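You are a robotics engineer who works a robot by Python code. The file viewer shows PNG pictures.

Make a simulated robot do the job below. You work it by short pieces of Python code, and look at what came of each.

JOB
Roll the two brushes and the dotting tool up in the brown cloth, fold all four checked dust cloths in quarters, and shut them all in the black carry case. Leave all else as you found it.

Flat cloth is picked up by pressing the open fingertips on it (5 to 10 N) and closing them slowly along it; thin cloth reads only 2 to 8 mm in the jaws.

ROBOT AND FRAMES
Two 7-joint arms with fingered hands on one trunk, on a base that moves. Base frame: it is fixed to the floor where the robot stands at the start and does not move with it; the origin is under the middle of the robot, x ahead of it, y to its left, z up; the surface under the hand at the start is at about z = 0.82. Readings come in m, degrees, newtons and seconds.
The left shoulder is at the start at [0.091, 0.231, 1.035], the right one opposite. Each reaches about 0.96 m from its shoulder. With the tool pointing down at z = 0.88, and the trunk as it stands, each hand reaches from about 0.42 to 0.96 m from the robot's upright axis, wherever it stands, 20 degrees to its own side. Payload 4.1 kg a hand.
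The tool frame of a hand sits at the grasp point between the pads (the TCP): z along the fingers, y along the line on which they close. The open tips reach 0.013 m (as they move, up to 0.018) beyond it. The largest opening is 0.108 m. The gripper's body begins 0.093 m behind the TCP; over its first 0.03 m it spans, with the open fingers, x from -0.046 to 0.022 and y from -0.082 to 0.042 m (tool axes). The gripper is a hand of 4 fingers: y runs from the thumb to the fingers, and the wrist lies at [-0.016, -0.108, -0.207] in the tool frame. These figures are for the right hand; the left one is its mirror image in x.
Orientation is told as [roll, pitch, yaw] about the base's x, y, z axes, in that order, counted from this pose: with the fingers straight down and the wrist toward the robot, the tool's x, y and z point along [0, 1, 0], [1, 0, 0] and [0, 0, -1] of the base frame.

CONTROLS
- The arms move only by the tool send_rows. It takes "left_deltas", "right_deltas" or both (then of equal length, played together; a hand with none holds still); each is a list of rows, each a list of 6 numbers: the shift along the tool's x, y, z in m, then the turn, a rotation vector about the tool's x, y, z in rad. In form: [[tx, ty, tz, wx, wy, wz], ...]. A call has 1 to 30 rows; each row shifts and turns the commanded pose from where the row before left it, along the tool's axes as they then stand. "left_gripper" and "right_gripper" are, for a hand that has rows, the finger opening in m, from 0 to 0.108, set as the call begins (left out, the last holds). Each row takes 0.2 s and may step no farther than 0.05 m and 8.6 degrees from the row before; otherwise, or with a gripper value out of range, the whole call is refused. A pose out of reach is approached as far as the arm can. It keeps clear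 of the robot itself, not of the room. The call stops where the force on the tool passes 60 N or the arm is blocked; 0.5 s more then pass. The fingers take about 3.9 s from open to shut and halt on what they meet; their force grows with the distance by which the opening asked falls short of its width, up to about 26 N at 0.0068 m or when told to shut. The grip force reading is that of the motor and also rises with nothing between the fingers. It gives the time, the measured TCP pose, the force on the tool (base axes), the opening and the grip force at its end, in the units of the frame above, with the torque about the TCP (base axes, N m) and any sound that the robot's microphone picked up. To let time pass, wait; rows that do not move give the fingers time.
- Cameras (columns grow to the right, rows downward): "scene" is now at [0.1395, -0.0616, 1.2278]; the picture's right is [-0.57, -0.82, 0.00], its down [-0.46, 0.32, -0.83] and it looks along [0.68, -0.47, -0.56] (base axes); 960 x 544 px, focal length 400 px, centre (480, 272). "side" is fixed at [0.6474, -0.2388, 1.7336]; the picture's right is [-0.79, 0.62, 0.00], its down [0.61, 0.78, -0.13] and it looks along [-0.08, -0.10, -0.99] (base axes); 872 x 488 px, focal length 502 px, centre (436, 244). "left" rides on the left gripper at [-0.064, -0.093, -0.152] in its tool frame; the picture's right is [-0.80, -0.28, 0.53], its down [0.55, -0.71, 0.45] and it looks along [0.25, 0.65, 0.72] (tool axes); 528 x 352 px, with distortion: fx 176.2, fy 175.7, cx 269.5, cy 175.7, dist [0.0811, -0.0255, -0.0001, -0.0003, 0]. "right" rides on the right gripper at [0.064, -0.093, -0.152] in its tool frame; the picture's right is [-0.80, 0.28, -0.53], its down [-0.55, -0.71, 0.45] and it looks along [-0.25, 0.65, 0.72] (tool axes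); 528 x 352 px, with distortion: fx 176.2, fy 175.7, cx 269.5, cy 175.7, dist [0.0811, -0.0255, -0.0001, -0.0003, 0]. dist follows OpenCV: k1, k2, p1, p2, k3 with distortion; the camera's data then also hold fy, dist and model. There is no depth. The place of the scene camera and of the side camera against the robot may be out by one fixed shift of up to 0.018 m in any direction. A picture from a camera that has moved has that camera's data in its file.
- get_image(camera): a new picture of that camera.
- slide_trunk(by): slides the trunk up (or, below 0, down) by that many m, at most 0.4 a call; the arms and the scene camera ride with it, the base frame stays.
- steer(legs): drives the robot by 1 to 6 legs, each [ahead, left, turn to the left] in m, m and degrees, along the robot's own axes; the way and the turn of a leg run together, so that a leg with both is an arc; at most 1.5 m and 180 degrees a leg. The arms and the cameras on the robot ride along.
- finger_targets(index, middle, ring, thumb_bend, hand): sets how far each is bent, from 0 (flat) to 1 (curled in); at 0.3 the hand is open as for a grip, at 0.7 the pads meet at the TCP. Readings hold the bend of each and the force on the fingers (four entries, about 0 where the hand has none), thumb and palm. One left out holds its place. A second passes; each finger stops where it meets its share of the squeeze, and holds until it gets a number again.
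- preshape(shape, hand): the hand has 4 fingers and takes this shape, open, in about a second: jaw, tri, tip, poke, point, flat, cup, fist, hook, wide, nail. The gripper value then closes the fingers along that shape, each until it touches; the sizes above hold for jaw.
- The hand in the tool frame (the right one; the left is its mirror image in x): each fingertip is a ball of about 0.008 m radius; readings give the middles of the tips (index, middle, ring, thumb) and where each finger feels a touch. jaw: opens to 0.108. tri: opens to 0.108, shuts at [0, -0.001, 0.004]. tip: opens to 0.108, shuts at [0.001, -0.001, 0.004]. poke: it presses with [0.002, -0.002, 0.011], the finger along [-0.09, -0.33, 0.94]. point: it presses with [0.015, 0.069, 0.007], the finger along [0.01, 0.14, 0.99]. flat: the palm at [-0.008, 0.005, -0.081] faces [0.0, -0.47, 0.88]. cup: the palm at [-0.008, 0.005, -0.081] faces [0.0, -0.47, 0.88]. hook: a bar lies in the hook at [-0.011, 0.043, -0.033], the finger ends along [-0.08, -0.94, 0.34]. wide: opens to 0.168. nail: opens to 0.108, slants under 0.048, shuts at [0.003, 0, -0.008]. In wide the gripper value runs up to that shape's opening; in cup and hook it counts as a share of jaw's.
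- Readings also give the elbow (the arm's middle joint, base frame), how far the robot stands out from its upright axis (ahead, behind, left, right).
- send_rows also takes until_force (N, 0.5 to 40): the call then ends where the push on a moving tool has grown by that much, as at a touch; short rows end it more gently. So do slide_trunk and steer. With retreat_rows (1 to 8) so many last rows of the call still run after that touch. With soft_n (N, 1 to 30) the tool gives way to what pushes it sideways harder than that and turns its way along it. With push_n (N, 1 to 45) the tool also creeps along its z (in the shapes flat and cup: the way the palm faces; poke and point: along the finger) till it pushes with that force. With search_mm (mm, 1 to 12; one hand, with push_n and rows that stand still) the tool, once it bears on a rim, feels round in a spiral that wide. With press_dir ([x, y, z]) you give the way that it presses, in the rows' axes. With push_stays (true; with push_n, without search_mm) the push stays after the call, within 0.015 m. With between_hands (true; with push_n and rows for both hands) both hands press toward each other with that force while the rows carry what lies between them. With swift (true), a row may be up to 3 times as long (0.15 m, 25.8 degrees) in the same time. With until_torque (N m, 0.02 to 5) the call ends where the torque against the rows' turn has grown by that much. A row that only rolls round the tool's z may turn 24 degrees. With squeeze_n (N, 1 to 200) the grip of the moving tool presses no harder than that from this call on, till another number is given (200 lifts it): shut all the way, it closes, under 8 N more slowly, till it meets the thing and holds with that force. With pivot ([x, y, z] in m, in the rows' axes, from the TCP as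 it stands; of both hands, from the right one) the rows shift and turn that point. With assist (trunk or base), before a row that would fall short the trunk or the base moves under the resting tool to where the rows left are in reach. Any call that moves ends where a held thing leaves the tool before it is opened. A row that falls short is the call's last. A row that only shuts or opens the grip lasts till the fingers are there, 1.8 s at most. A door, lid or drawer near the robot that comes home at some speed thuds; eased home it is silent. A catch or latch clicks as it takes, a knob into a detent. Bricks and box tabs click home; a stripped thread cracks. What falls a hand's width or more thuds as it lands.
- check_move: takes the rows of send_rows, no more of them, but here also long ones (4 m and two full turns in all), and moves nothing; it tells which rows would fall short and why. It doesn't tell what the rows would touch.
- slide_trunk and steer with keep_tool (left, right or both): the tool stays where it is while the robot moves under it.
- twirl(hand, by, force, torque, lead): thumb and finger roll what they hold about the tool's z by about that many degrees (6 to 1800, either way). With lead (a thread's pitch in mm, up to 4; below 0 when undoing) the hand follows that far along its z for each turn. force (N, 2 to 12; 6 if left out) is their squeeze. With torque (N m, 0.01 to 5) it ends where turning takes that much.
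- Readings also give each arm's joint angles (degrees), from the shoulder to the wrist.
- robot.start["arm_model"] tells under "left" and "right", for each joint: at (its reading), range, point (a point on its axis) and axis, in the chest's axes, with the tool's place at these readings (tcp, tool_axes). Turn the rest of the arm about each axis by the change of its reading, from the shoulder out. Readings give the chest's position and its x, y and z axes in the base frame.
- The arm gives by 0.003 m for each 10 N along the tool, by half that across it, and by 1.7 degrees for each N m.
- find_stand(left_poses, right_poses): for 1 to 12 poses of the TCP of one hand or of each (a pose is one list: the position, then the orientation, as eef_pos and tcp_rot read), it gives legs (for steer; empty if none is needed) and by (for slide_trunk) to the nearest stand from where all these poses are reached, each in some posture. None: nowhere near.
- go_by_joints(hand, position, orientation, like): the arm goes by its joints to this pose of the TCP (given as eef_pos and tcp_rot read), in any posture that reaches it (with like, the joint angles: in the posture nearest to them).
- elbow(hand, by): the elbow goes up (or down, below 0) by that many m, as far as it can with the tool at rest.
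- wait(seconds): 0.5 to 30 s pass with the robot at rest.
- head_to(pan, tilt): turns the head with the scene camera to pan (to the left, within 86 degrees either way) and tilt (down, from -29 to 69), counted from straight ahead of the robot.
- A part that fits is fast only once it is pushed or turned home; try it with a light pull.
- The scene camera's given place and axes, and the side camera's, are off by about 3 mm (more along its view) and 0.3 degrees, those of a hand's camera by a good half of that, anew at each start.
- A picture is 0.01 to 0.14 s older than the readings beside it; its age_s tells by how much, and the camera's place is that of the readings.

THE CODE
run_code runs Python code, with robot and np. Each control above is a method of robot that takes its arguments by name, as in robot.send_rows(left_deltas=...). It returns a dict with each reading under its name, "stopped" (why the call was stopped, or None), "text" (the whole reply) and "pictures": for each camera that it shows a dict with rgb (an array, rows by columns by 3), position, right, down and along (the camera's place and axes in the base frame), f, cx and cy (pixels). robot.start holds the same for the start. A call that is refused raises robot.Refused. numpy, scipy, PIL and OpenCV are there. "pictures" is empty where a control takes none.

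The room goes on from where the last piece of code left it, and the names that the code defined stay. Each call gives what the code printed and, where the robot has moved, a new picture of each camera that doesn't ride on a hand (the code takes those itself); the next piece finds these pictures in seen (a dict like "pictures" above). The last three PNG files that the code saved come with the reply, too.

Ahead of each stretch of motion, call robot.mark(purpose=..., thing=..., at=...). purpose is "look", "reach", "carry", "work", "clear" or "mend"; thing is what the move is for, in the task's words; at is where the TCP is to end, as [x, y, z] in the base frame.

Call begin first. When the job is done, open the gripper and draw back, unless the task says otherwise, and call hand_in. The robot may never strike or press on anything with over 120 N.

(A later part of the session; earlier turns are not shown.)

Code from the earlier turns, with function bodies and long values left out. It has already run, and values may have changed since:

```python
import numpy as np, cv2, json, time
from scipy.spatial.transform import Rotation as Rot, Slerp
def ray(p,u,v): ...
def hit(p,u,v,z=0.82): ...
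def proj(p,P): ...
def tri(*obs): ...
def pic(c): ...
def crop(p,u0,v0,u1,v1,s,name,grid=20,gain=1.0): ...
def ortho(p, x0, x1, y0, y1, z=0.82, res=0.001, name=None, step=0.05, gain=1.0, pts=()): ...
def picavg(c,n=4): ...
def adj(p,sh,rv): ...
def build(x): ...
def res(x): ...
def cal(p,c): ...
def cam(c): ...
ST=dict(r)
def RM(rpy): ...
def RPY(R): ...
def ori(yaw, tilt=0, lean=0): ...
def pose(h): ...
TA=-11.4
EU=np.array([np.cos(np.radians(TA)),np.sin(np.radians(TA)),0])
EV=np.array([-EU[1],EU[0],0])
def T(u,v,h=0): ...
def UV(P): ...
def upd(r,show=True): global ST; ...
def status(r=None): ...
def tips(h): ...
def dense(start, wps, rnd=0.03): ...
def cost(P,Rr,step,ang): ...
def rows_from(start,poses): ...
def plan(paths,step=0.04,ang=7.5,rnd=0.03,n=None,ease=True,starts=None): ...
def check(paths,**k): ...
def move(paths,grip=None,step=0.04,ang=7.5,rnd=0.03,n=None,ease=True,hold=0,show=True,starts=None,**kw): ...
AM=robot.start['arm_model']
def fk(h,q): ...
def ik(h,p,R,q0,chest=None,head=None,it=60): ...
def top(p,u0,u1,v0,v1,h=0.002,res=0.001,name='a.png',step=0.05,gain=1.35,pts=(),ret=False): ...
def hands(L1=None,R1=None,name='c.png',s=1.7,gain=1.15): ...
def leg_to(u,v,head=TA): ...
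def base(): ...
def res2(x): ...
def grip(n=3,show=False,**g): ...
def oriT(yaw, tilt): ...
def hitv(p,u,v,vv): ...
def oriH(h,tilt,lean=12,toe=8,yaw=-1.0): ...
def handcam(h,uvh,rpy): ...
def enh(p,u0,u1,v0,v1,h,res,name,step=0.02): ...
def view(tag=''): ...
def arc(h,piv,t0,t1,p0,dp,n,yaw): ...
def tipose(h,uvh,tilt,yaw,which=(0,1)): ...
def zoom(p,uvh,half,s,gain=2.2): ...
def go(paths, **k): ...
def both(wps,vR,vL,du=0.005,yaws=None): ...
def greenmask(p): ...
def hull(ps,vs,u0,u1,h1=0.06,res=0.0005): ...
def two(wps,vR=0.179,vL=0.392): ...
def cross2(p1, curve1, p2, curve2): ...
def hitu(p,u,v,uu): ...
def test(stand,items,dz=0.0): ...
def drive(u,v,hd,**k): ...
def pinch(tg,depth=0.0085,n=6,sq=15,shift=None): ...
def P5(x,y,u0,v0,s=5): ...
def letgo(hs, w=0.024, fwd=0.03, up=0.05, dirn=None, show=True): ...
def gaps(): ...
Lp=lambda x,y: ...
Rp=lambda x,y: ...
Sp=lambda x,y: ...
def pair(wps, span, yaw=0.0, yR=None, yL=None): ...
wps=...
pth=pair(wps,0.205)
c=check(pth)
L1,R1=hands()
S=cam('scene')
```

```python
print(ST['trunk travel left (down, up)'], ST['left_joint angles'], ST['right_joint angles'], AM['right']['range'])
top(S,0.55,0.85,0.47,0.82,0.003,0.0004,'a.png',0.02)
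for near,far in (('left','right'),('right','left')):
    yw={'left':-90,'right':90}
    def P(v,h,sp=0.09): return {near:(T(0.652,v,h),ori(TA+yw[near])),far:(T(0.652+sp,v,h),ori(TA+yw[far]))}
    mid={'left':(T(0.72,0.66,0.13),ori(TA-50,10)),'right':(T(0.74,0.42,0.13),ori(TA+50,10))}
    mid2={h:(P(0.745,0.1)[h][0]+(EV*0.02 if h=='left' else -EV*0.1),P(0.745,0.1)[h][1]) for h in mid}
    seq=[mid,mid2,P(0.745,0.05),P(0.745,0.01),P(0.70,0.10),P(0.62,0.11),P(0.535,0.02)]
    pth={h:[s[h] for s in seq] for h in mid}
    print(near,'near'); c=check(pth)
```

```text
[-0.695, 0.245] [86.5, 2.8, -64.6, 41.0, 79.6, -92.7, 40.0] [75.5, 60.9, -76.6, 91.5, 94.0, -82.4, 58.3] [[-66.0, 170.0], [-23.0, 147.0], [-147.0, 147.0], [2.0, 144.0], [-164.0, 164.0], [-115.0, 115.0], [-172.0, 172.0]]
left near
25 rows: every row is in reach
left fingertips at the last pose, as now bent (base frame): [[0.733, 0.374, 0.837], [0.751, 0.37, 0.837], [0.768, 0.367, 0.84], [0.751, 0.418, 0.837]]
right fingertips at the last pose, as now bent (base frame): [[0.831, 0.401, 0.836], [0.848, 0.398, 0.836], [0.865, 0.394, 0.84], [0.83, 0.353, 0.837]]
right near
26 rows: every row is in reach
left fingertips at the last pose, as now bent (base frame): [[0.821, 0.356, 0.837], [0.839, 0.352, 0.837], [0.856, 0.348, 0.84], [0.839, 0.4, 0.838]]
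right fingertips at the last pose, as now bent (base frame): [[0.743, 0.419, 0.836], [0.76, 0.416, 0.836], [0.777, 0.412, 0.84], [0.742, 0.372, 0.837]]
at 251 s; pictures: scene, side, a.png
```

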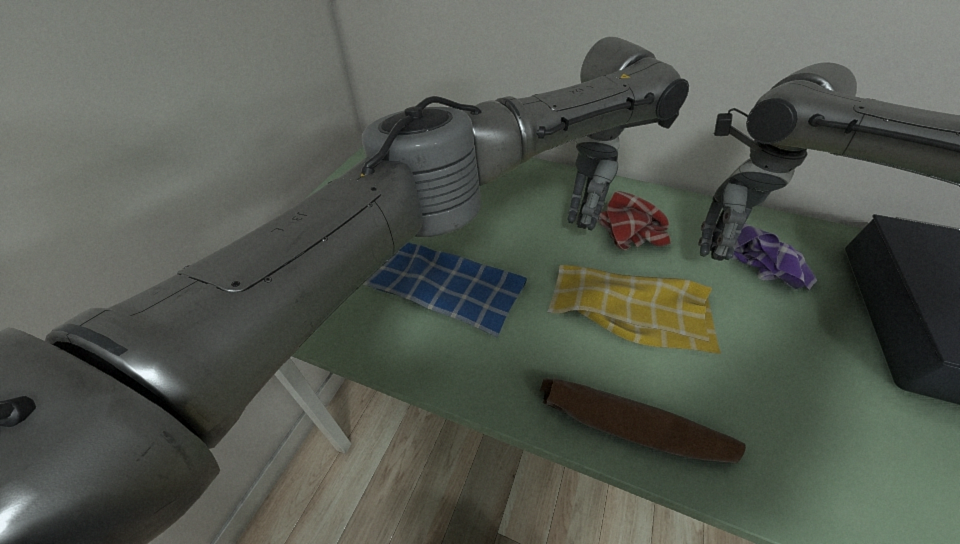

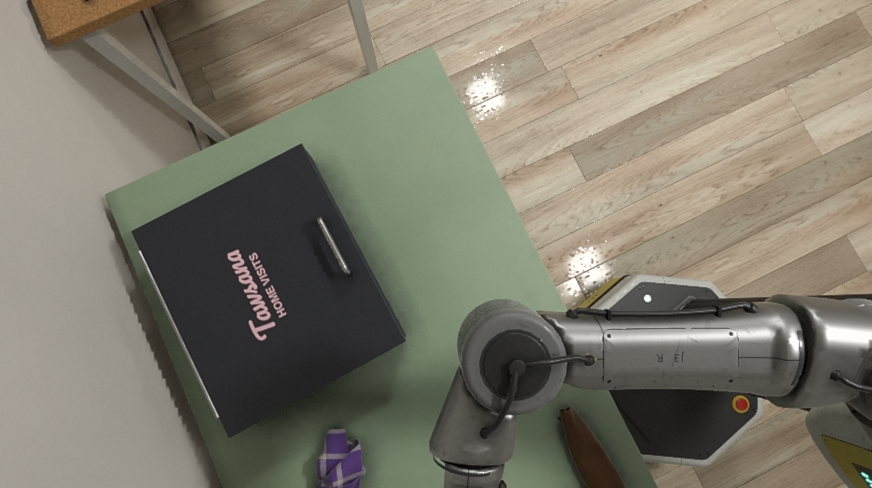

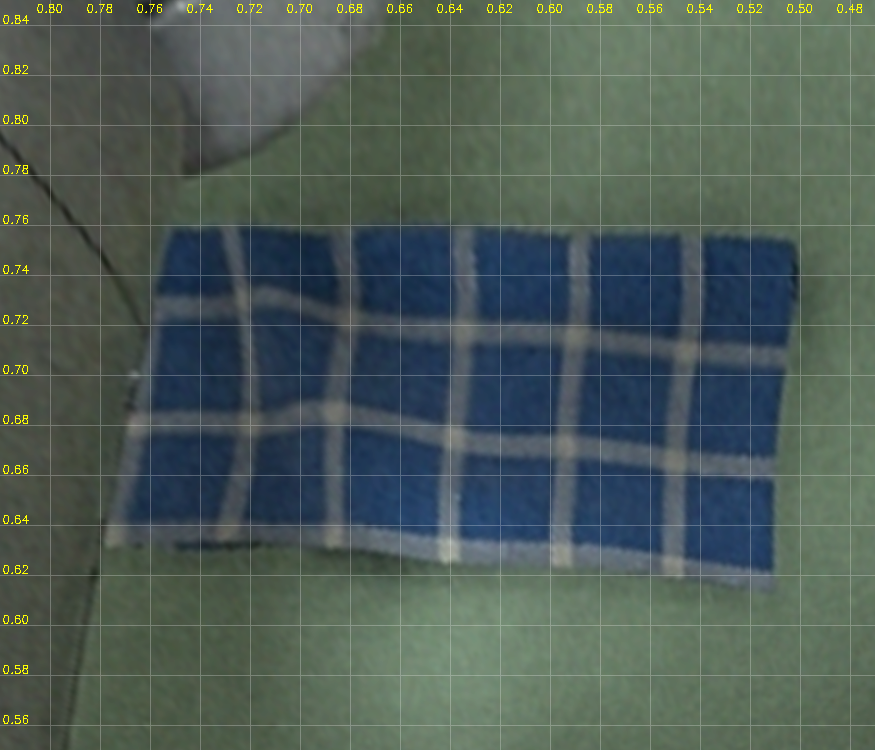

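```python
RLf=ori(TA-92); RRf=ori(TA+88)
def lean(R,deg,ax=None):  # wrists lean toward +v for deg>0
    return Rot.from_rotvec(np.radians(-deg)*(EU if ax is None else ax)).as_matrix()@R
test((0.141,0.361,13),[('left',(0.738,0.705,0.025),lean(RLf,15)),('right',(0.65,0.707,0.025),lean(RRf,15)),('left',(0.728,0.535,0.01),RLf),('right',(0.64,0.543,0.01),RRf)])
pth={'left':[(T(0.77,0.55,0.12),ori(TA-45,20)),(T(0.730,0.565,0.085),RLf),(T(0.730,0.536,0.05),RLf)],
     'right':[(T(0.72,0.33,0.12),ori(TA+45,20)),(T(0.642,0.48,0.085),RRf),(T(0.641,0.543,0.05),RRf)]}
c=check(pth)
if 'every row' in c['text']:
    robot.mark(purpose='reach',thing='blue checked dust cloth',at=T(0.685,0.54,0.0085).tolist())
    go(pth,grip={'left':0.038,'right':0.038},step=0.035)
    print(tips('left').round(4));print(tips('right').round(4)); print(UV(ST['left_elbow']))
    L1,R1=hands()
    top(R1,0.55,0.85,0.45,0.80,0.003,0.0004,'a.png',0.02)
    top(L1,0.55,0.85,0.45,0.80,0.003,0.0004,'b.png',0.02)
```

```text
l (0.738, 0.705, 0.025) [51, 43, -38, 71, 112, -85, -78] err 0.000 margin 30 elbow [0.42 0.87 0.22]
   r (0.65, 0.707, 0.025) [80, 6, -80, 78, 73, -61, 14] err 0.000 margin 29 elbow [0.62 0.32 0.3 ]
   l (0.728, 0.535, 0.01) [59, 37, -59, 92, 95, -67, -49] err 0.000 margin 47 elbow [0.46 0.83 0.24]
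   r (0.64, 0.543, 0.01) [58, 34, -74, 114, 54, -54, 18] err 0.000 margin 29 elbow [0.63 0.09 0.22]
17 rows: every row is in reach
left fingertips at the last pose, as now bent (base frame): [[0.809, 0.36, 0.867], [0.827, 0.356, 0.867], [0.844, 0.351, 0.87], [0.829, 0.403, 0.867]]
right fingertips at the last pose, as now bent (base frame): [[0.734, 0.43, 0.865], [0.751, 0.425, 0.865], [0.768, 0.421, 0.869], [0.732, 0.382, 0.867]]
t 255.4 stopped: None
  l uvh [0.73   0.5367 0.0507] rpy [0.0, 0.3, -103.5] F [-2.1, -1.6, -3.2] w 0.0381 g 0.0 ff [0.0, 0.1, 0.1, 0.0, 0.0, 0.0]
  r uvh [0.6412 0.5423 0.0503] rpy [0.1, 0.1, 76.5] F [2.6, 0.4, -2.0] w 0.0397 g 0.0 ff [0.1, 0.1, 0.1, 0.0, 0.1, 0.0]
  > left joints allow a turn about the tool's z of: [120.0, -80.0]
  > right joints allow a turn about the tool's z of: [140.0, -70.0]
[[0.7208 0.5093 0.0466]
 [0.7387 0.5092 0.0457]
 [0.7569 0.5086 0.049 ]
 [0.7332 0.5638 0.0478]]
[[0.6341 0.5687 0.046 ]
 [0.6531 0.5683 0.0467]
 [0.6692 0.5685 0.0508]
 [0.6421 0.5142 0.0464]]
[0.4594 0.8332 0.2495]
at 255 s; pictures: scene, side, c.png, a.png, b.png
```

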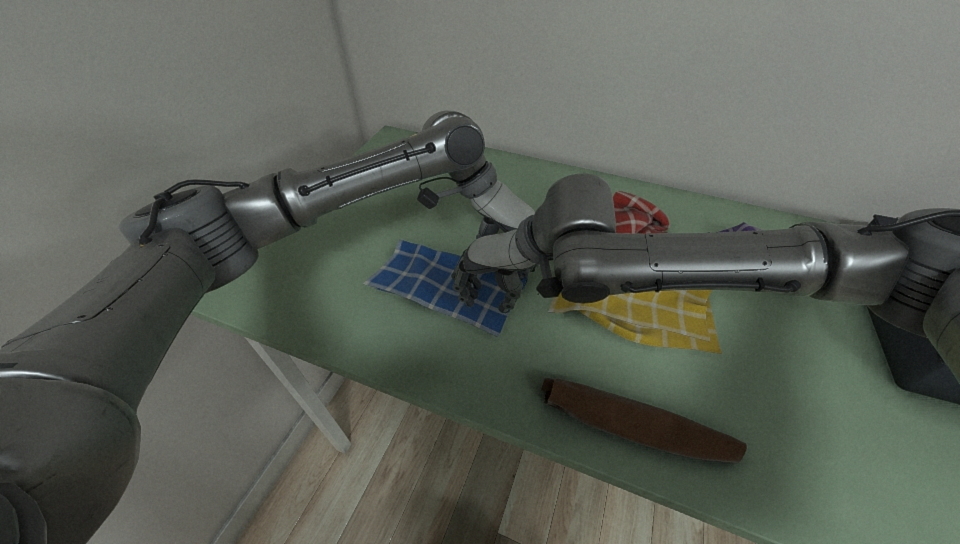

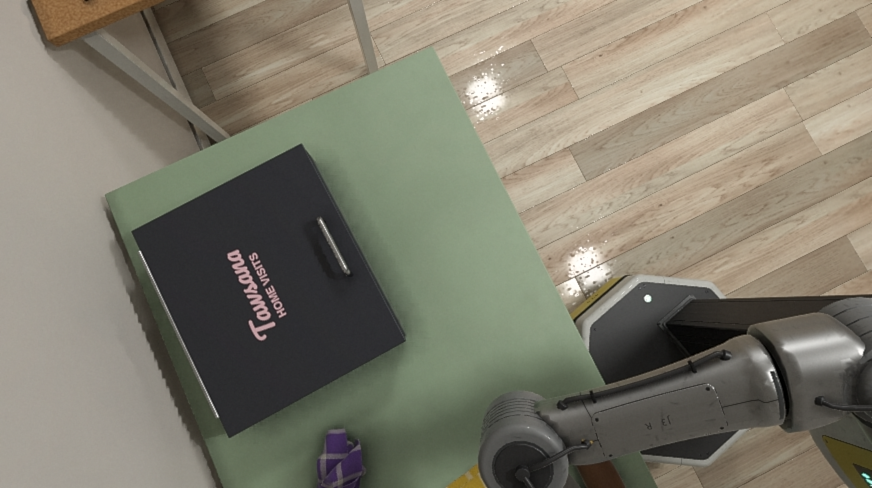

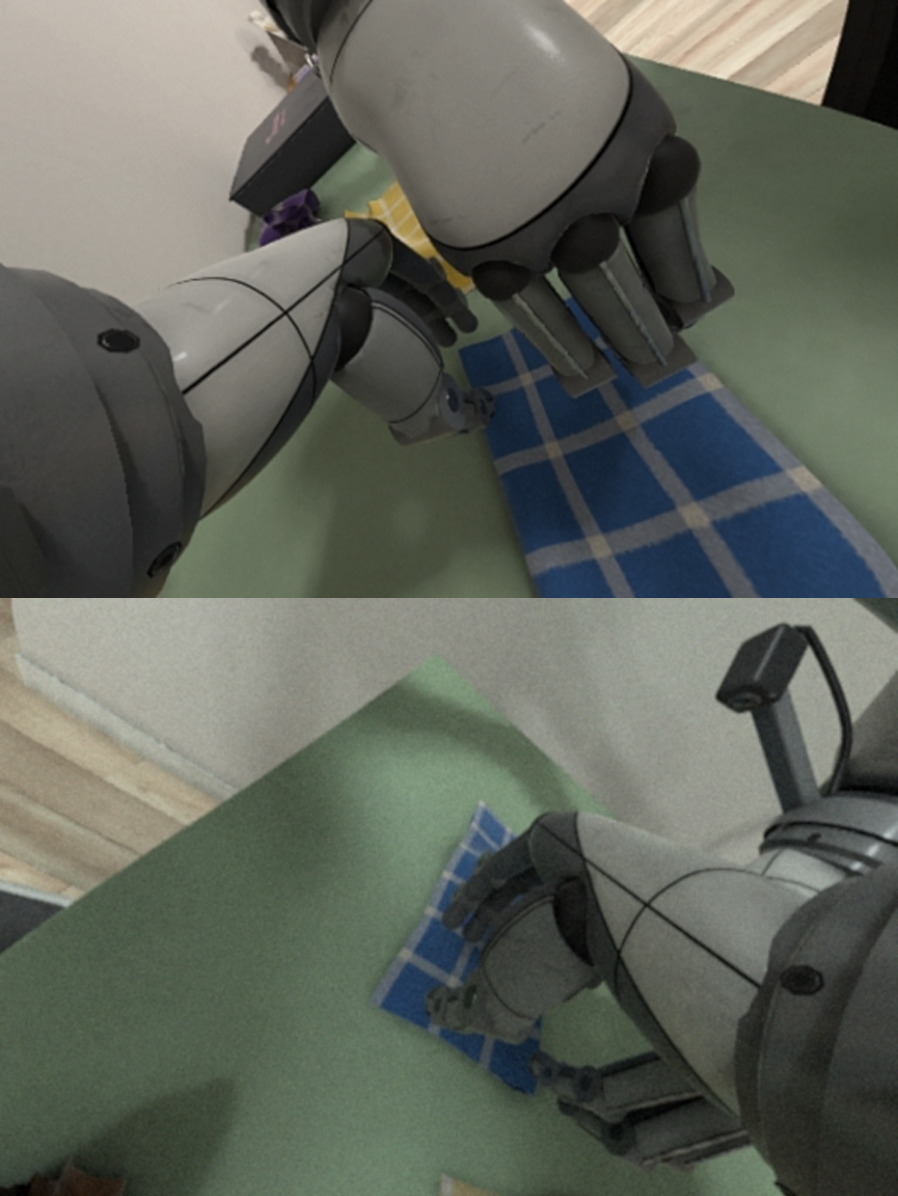

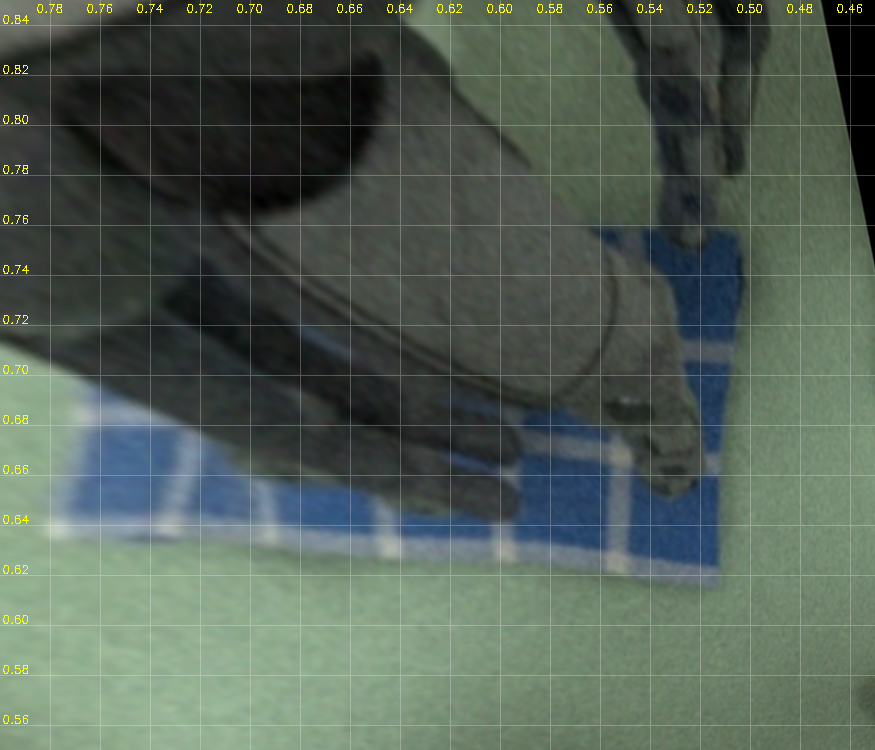

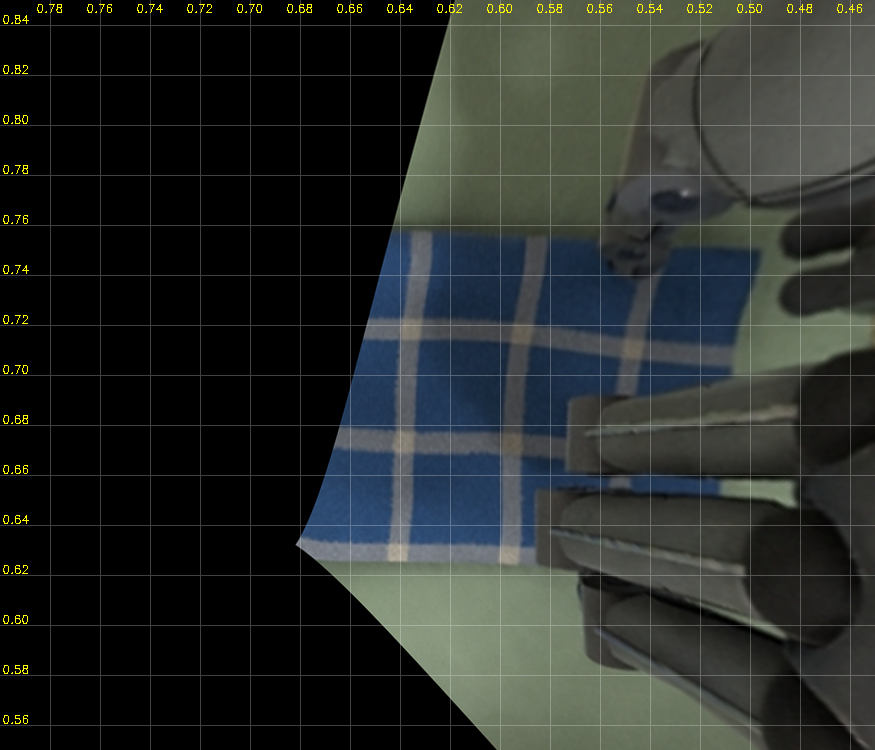

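```python
r=pinch({'left':(0.729,0.536,RLf),'right':(0.641,0.545,RRf)},n=7,depth=0.0075,shift={'left':EV*0.018,'right':EV*0.018})
L0,R0=hands(name='a.png')
robot.mark(purpose='work',thing='blue checked dust cloth',at=T(0.69,0.71,0.025).tolist())
go({'left':[(T(0.730,0.562,0.042),RLf)],'right':[(T(0.642,0.571,0.042),RRf)]},step=0.012)
gaps()
L1,R1=hands()
```

```text
t 257.7 stopped: None
  l uvh [0.7287 0.5357 0.0133] rpy [0.2, -0.4, -103.6] F [-1.5, -1.3, 8.5] w 0.0384 g 0.0 ff [0.0, 0.0, 0.0, 0.1, 0.1, 0.0]
  r uvh [0.6412 0.5454 0.0135] rpy [-0.2, -0.4, 76.6] F [2.6, -1.8, 8.5] w 0.0391 g 6.6 ff [0.0, 0.0, 0.1, 0.1, 0.0, 0.0]
  > left joints allow a turn about the tool's z of: [120.0, -80.0]
  > right joints allow a turn about the tool's z of: [140.0, -70.0]
t 259.6 stopped: None
  l uvh [0.7287 0.5524 0.0137] rpy [0.3, -0.4, -103.6] F [-2.9, -6.5, 8.1] w 0.0009 g 14.7 ff [0.0, 0.0, 0.1, 0.0, 0.0, 0.0]
  r uvh [0.6415 0.562  0.0128] rpy [-0.1, -0.1, 76.4] F [3.7, -3.1, 7.5] w 0.0118 g 15.2 ff [0.0, 0.0, 0.0, 0.0, 0.0, 0.0]
  > left joints allow a turn about the tool's z of: [120.0, -80.0]
  > right joints allow a turn about the tool's z of: [140.0, -70.0]
  gap left 0.017
  gap right 0.0165
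t 261.1 stopped: None
  l uvh [0.7299 0.5639 0.0427] rpy [0.1, 0.1, -103.5] F [-3.3, -0.8, -5.3] w 0.0 g 15.1 ff [0.1, 0.0, 0.1, 0.0, 0.0, 0.0]
  r uvh [0.6426 0.5714 0.0429] rpy [0.0, 0.1, 76.5] F [3.9, 0.0, -2.6] w 0.0077 g 14.8 ff [0.0, 0.1, 0.1, 0.0, 0.0, 0.0]
  > left joints allow a turn about the tool's z of: [120.0, -80.0]
  > right joints allow a turn about the tool's z of: [140.0, -70.0]
gaps {'left': (0.0132, 15.1), 'right': (0.0154, 14.8)}
at 261 s; pictures: scene, side, a.png, c.png
```

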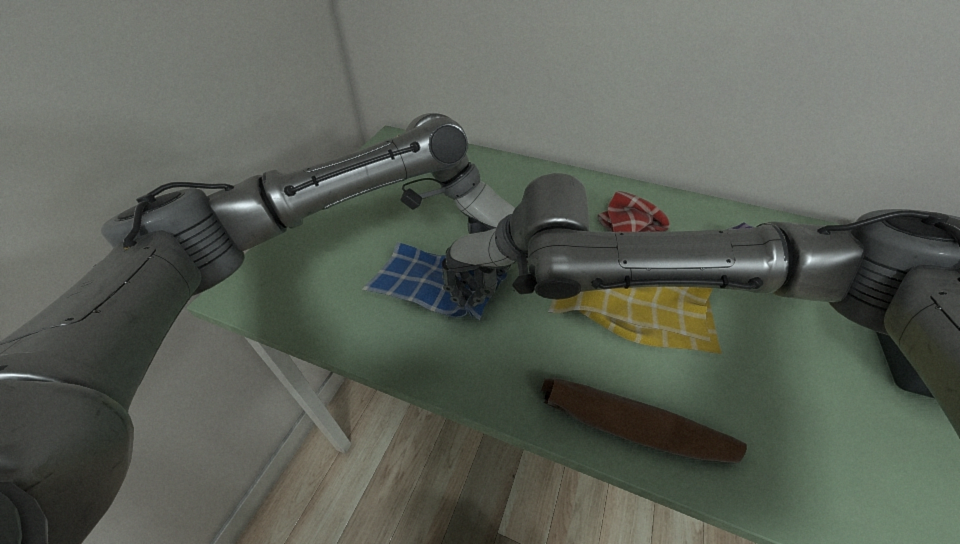

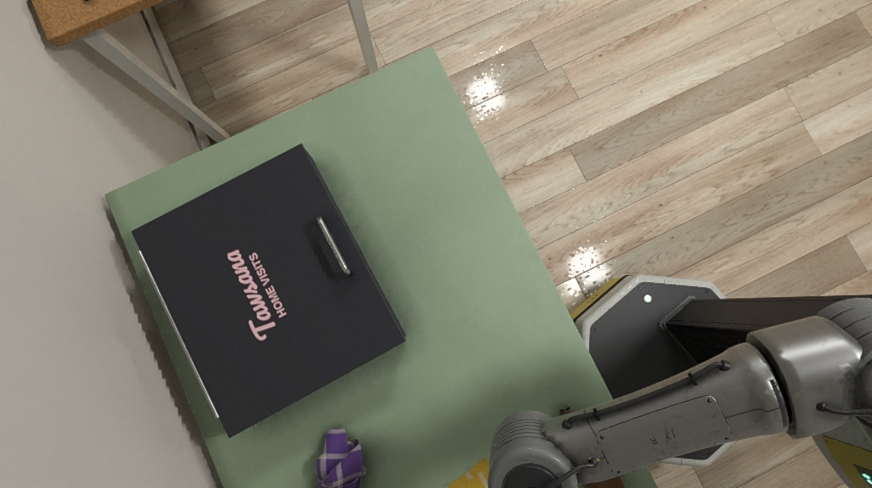

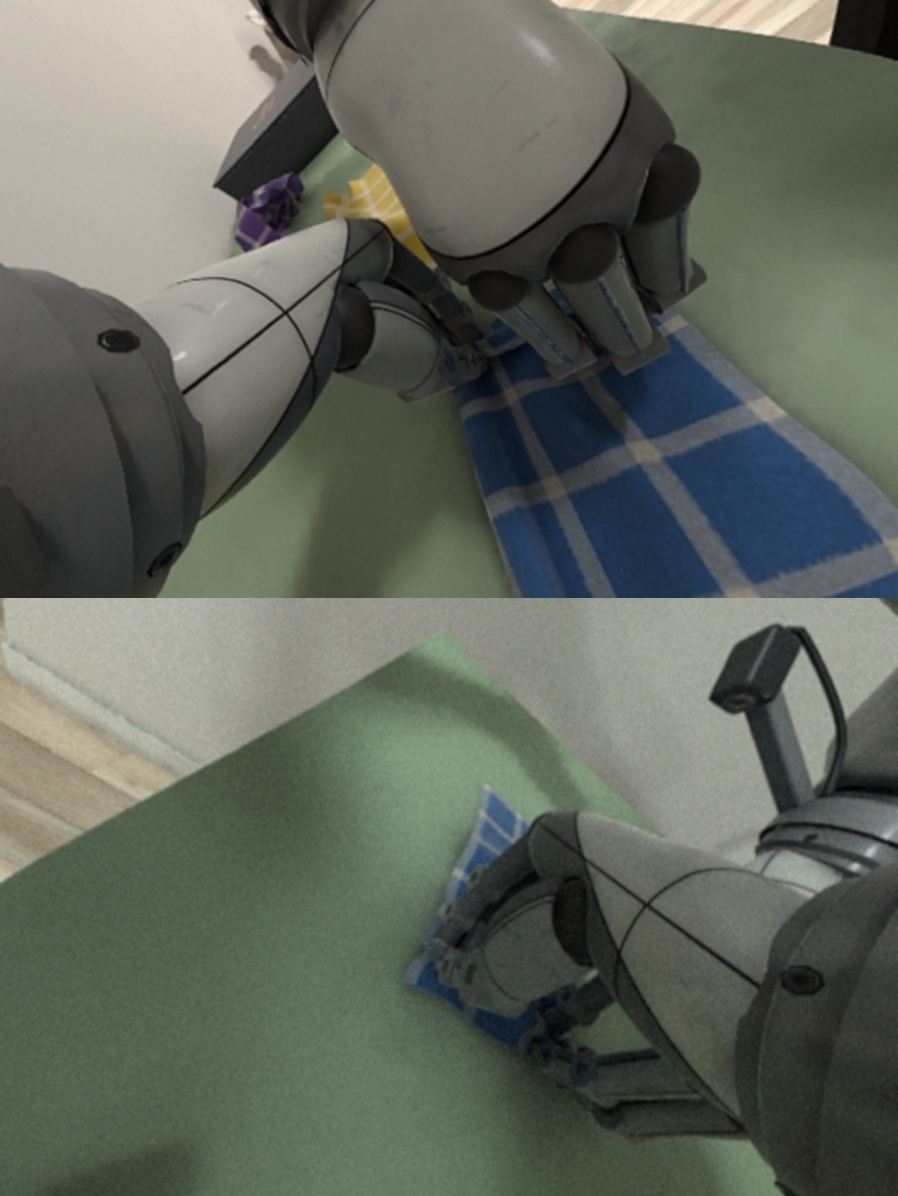

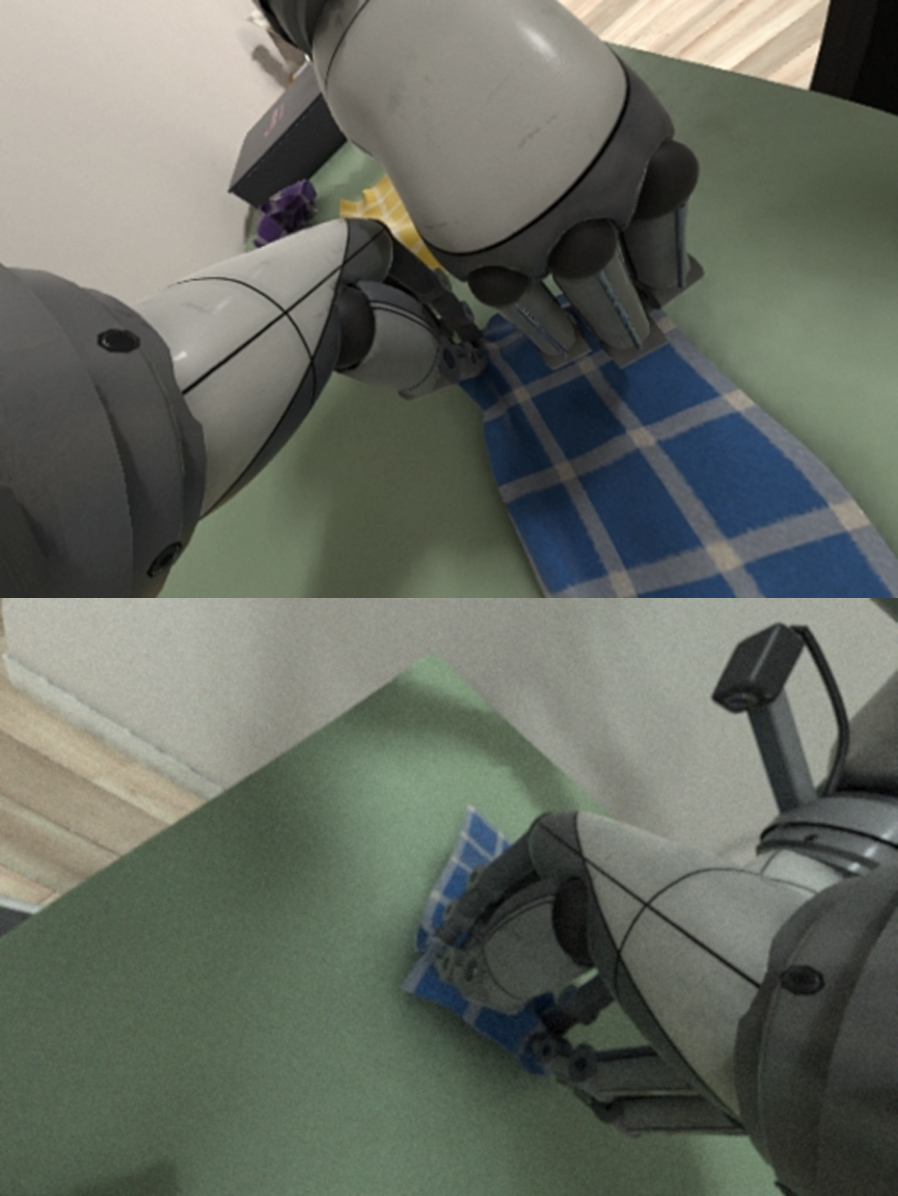

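```python
S=cam('scene'); crop(S,350,230,530,340,6,'a.png',20,1.7)
crop(R1,225,110,345,295,5,'b.png',20,1.7)
top(S,0.55,0.85,0.47,0.82,0.003,0.0004,'c.png',0.02)
```

```text
at 261 s; pictures: a.png, b.png, c.png
```

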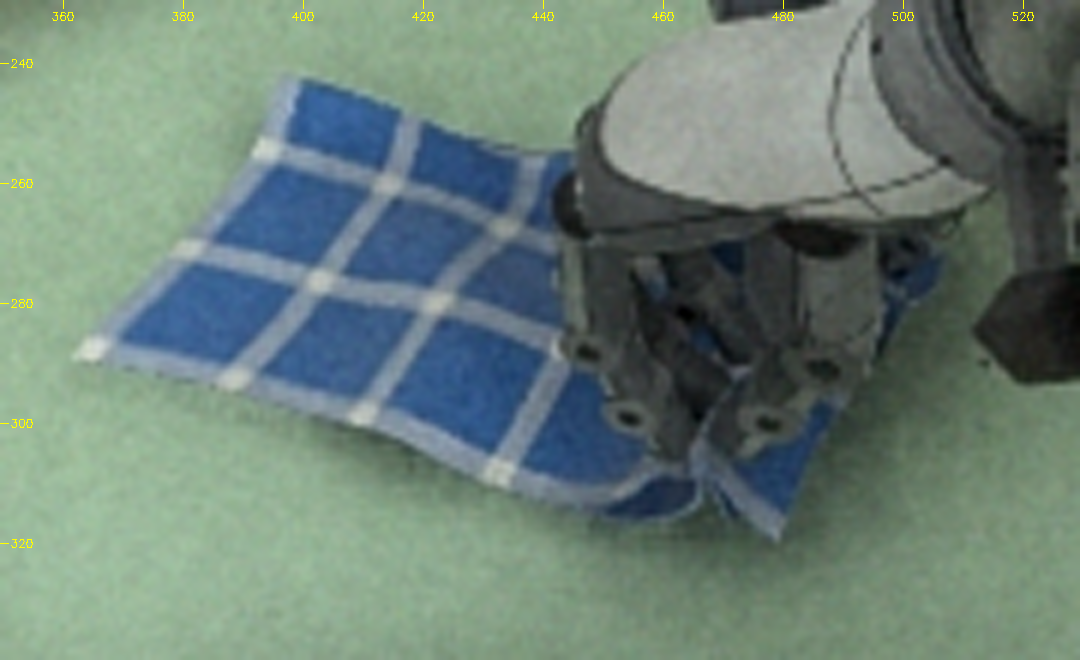

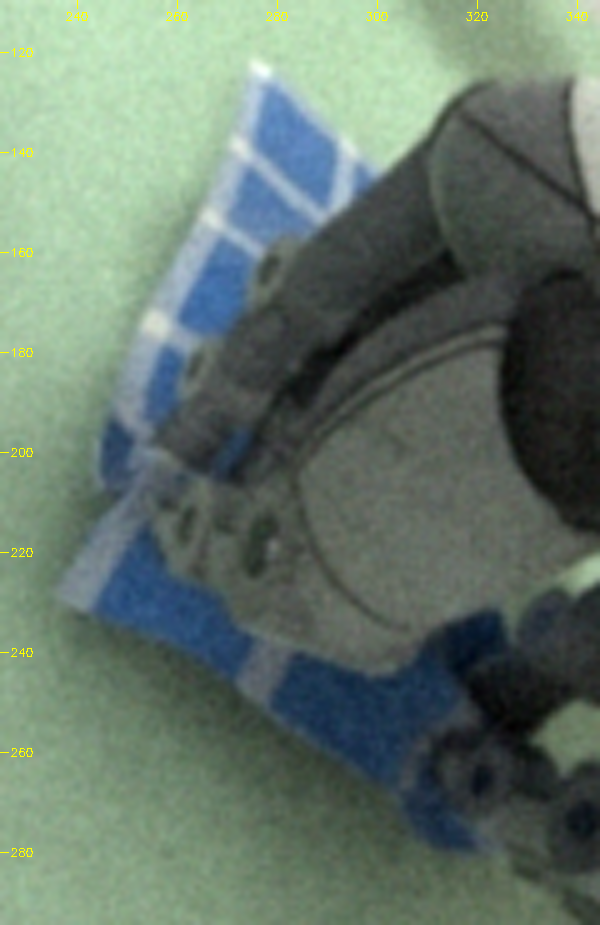

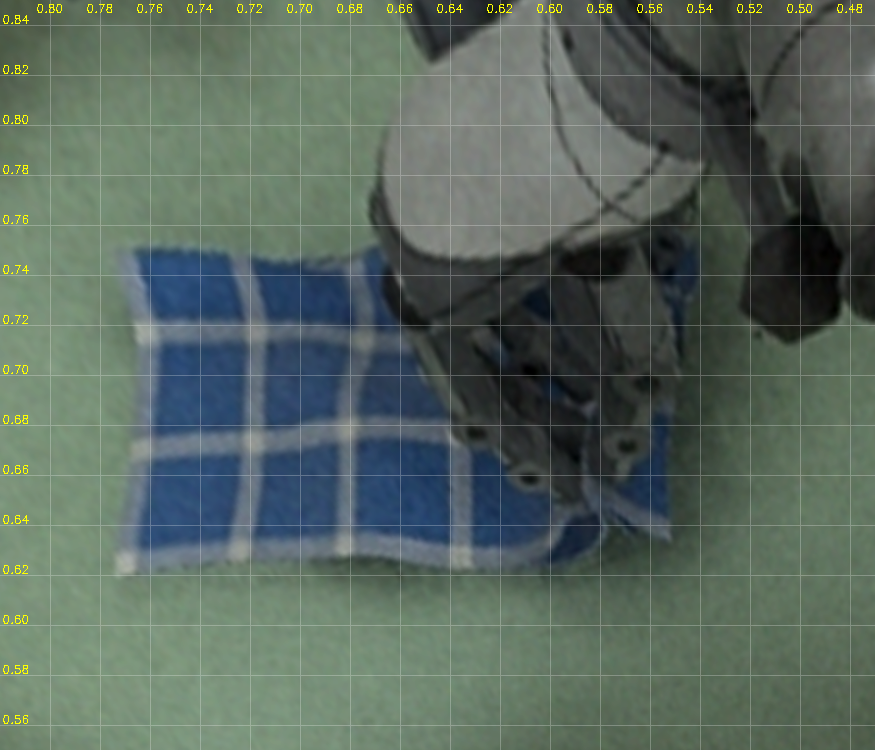

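```python
wp=[(0.600,0.069,3),(0.640,0.080,8),(0.684,0.060,14),(0.714,0.025,18)]
pth={'left':[(T(0.731,v-0.003*(1-i/3),h),lean(RLf,t)) for i,(v,h,t) in enumerate(wp)],'right':[(T(0.643,v,h),lean(RRf,t)) for v,h,t in wp]}
go(pth,step=0.016,ang=4)
gaps(); print(UV(ST['left_elbow']))
S=cam('scene'); crop(S,330,210,510,340,6,'a.png',20,1.7)
L1,R1=hands()
```

```text
t 264.2 stopped: None
  l uvh [0.7306 0.7161 0.0254] rpy [0.8, -18.1, -103.8] F [-1.5, 0.0, -1.7] w 0.0 g 15.4 ff [0.0, 0.1, 0.0, 0.0, 0.1, 0.0]
  r uvh [0.6436 0.7141 0.0258] rpy [-0.7, 18.1, 76.7] F [3.0, -0.1, 0.7] w 0.0071 g 15.2 ff [0.1, 0.1, 0.0, 0.0, 0.0, 0.0]
  > left joints allow a turn about the tool's z of: [90.0, -80.0]
  > right joints allow a turn about the tool's z of: [80.0, -40.0]
gaps {'left': (0.0129, 15.4), 'right': (0.0154, 15.2)}
[0.4059 0.8806 0.2345]
at 264 s; pictures: scene, side, a.png, c.png
```

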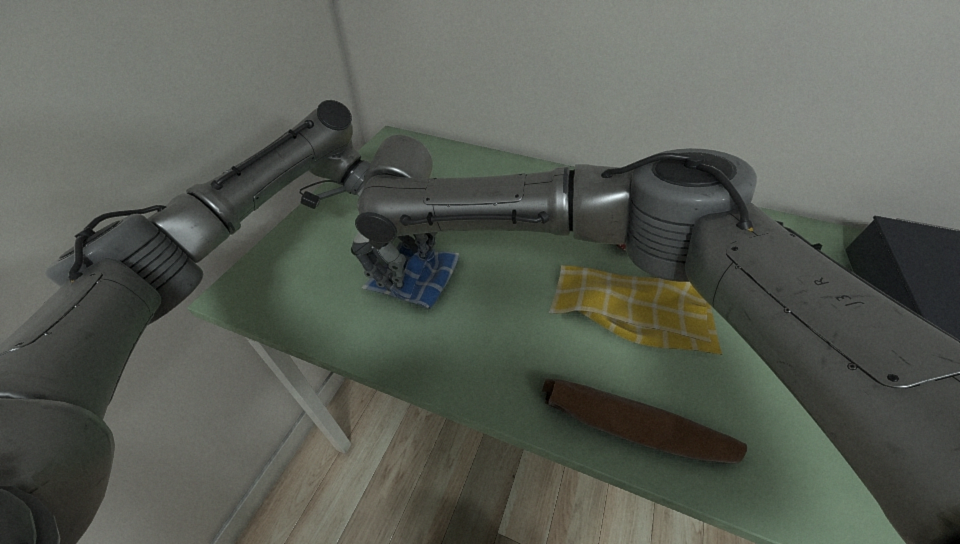

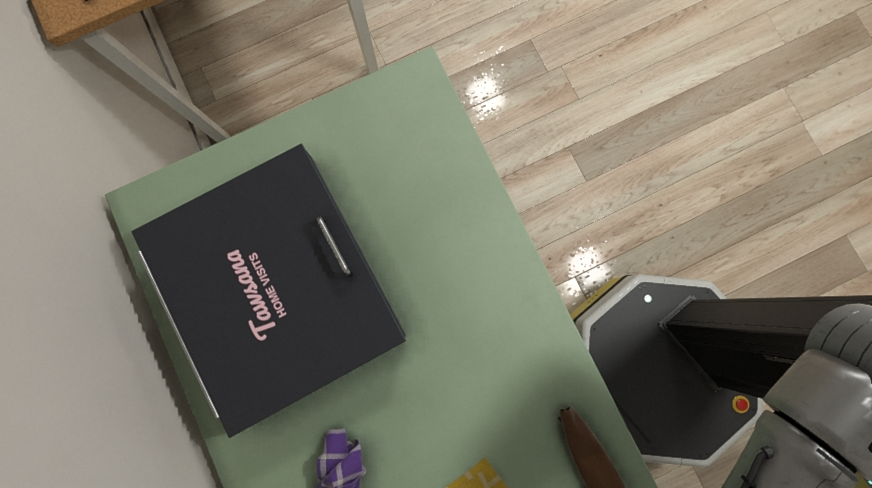

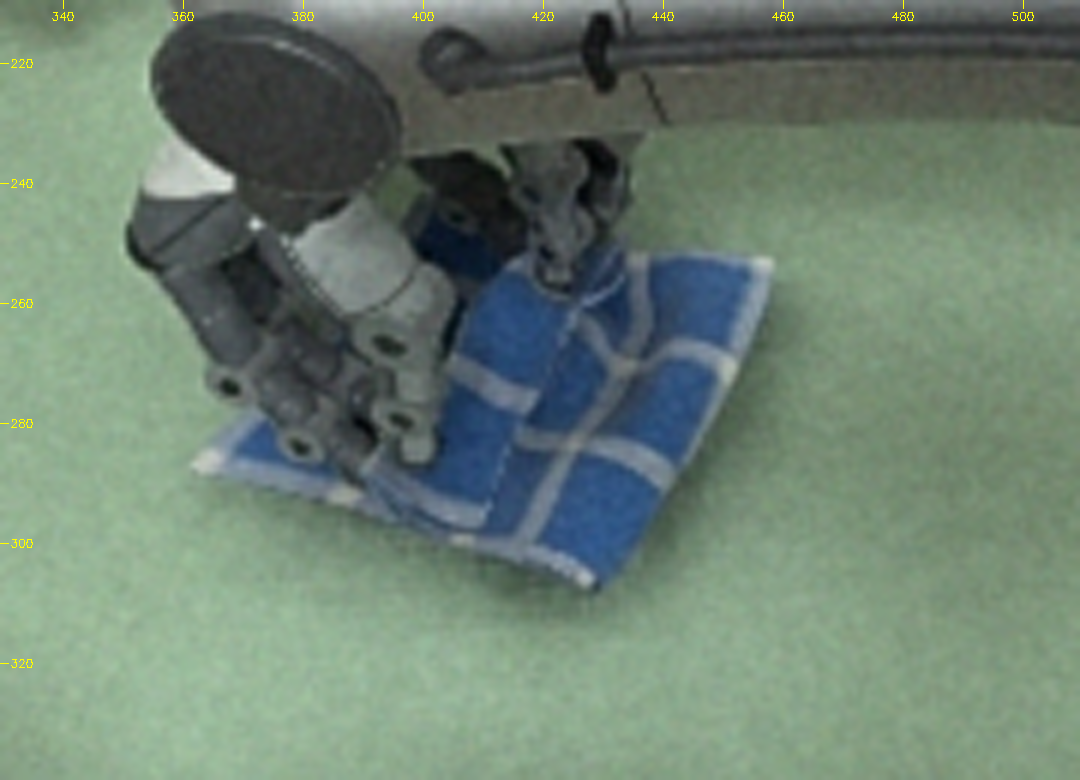

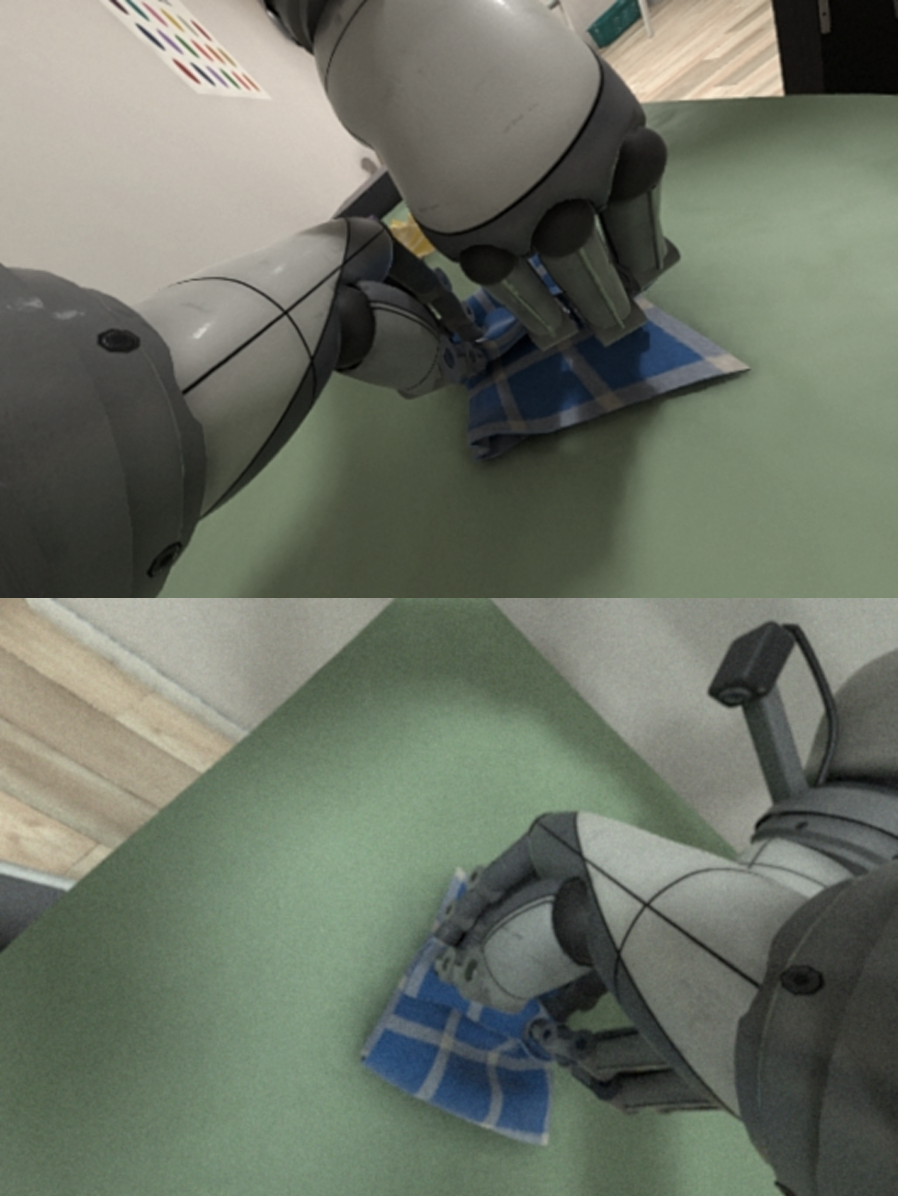

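```python
print(tips('left').round(4));print(tips('right').round(4))
def trail(h,u,v,hh,ln,w=0.03):
    R=lean(RLf if h=='left' else RRf,ln); t=np.array([0,(w/2+0.008)*(1 if h=='left' else -1),0.0035])
    return (T(u,v,hh)-R@t,R)
go({'left':[trail('left',0.731,0.712,0.023,-10)],'right':[trail('right',0.643,0.712,0.022,-10)]},n=7,ease=False,grip={'left':0.03,'right':0.03})
print(tips('left').round(4));print(tips('right').round(4))
S=cam('scene'); crop(S,330,210,510,340,6,'a.png',20,1.7)
L1,R1=hands()
```

```text
[[0.7212 0.7024 0.0257]
 [0.7403 0.7042 0.0247]
 [0.758  0.7097 0.0273]
 [0.7281 0.7159 0.0218]]
[[0.635  0.7232 0.0184]
 [0.6537 0.7226 0.021 ]
 [0.6708 0.719  0.0234]
 [0.6415 0.709  0.0265]]
t 266.7 stopped: None
  l uvh [0.731  0.7351 0.0308] rpy [-0.3, 9.9, -103.3] F [-1.2, -1.9, -4.3] w 0.0288 g 0.0 ff [0.0, 0.1, 0.1, 0.0, 0.0, 0.0]
  r uvh [0.6439 0.733  0.0298] rpy [0.3, -10.1, 76.5] F [3.5, 0.6, -0.5] w 0.0313 g 0.1 ff [0.0, 0.0, 0.0, 0.1, 0.1, 0.0]
  > left joints allow a turn about the tool's z of: [110.0, -80.0]
  > right joints allow a turn about the tool's z of: [100.0, -10.0]
[[0.7215 0.7135 0.0232]
 [0.7389 0.7132 0.0234]
 [0.7581 0.7108 0.0267]
 [0.7324 0.7595 0.0325]]
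[[0.6353 0.7562 0.03  ]
 [0.6547 0.7567 0.0295]
 [0.6712 0.7553 0.0345]
 [0.6437 0.7116 0.0226]]
at 267 s; pictures: scene, side, a.png, c.png
```

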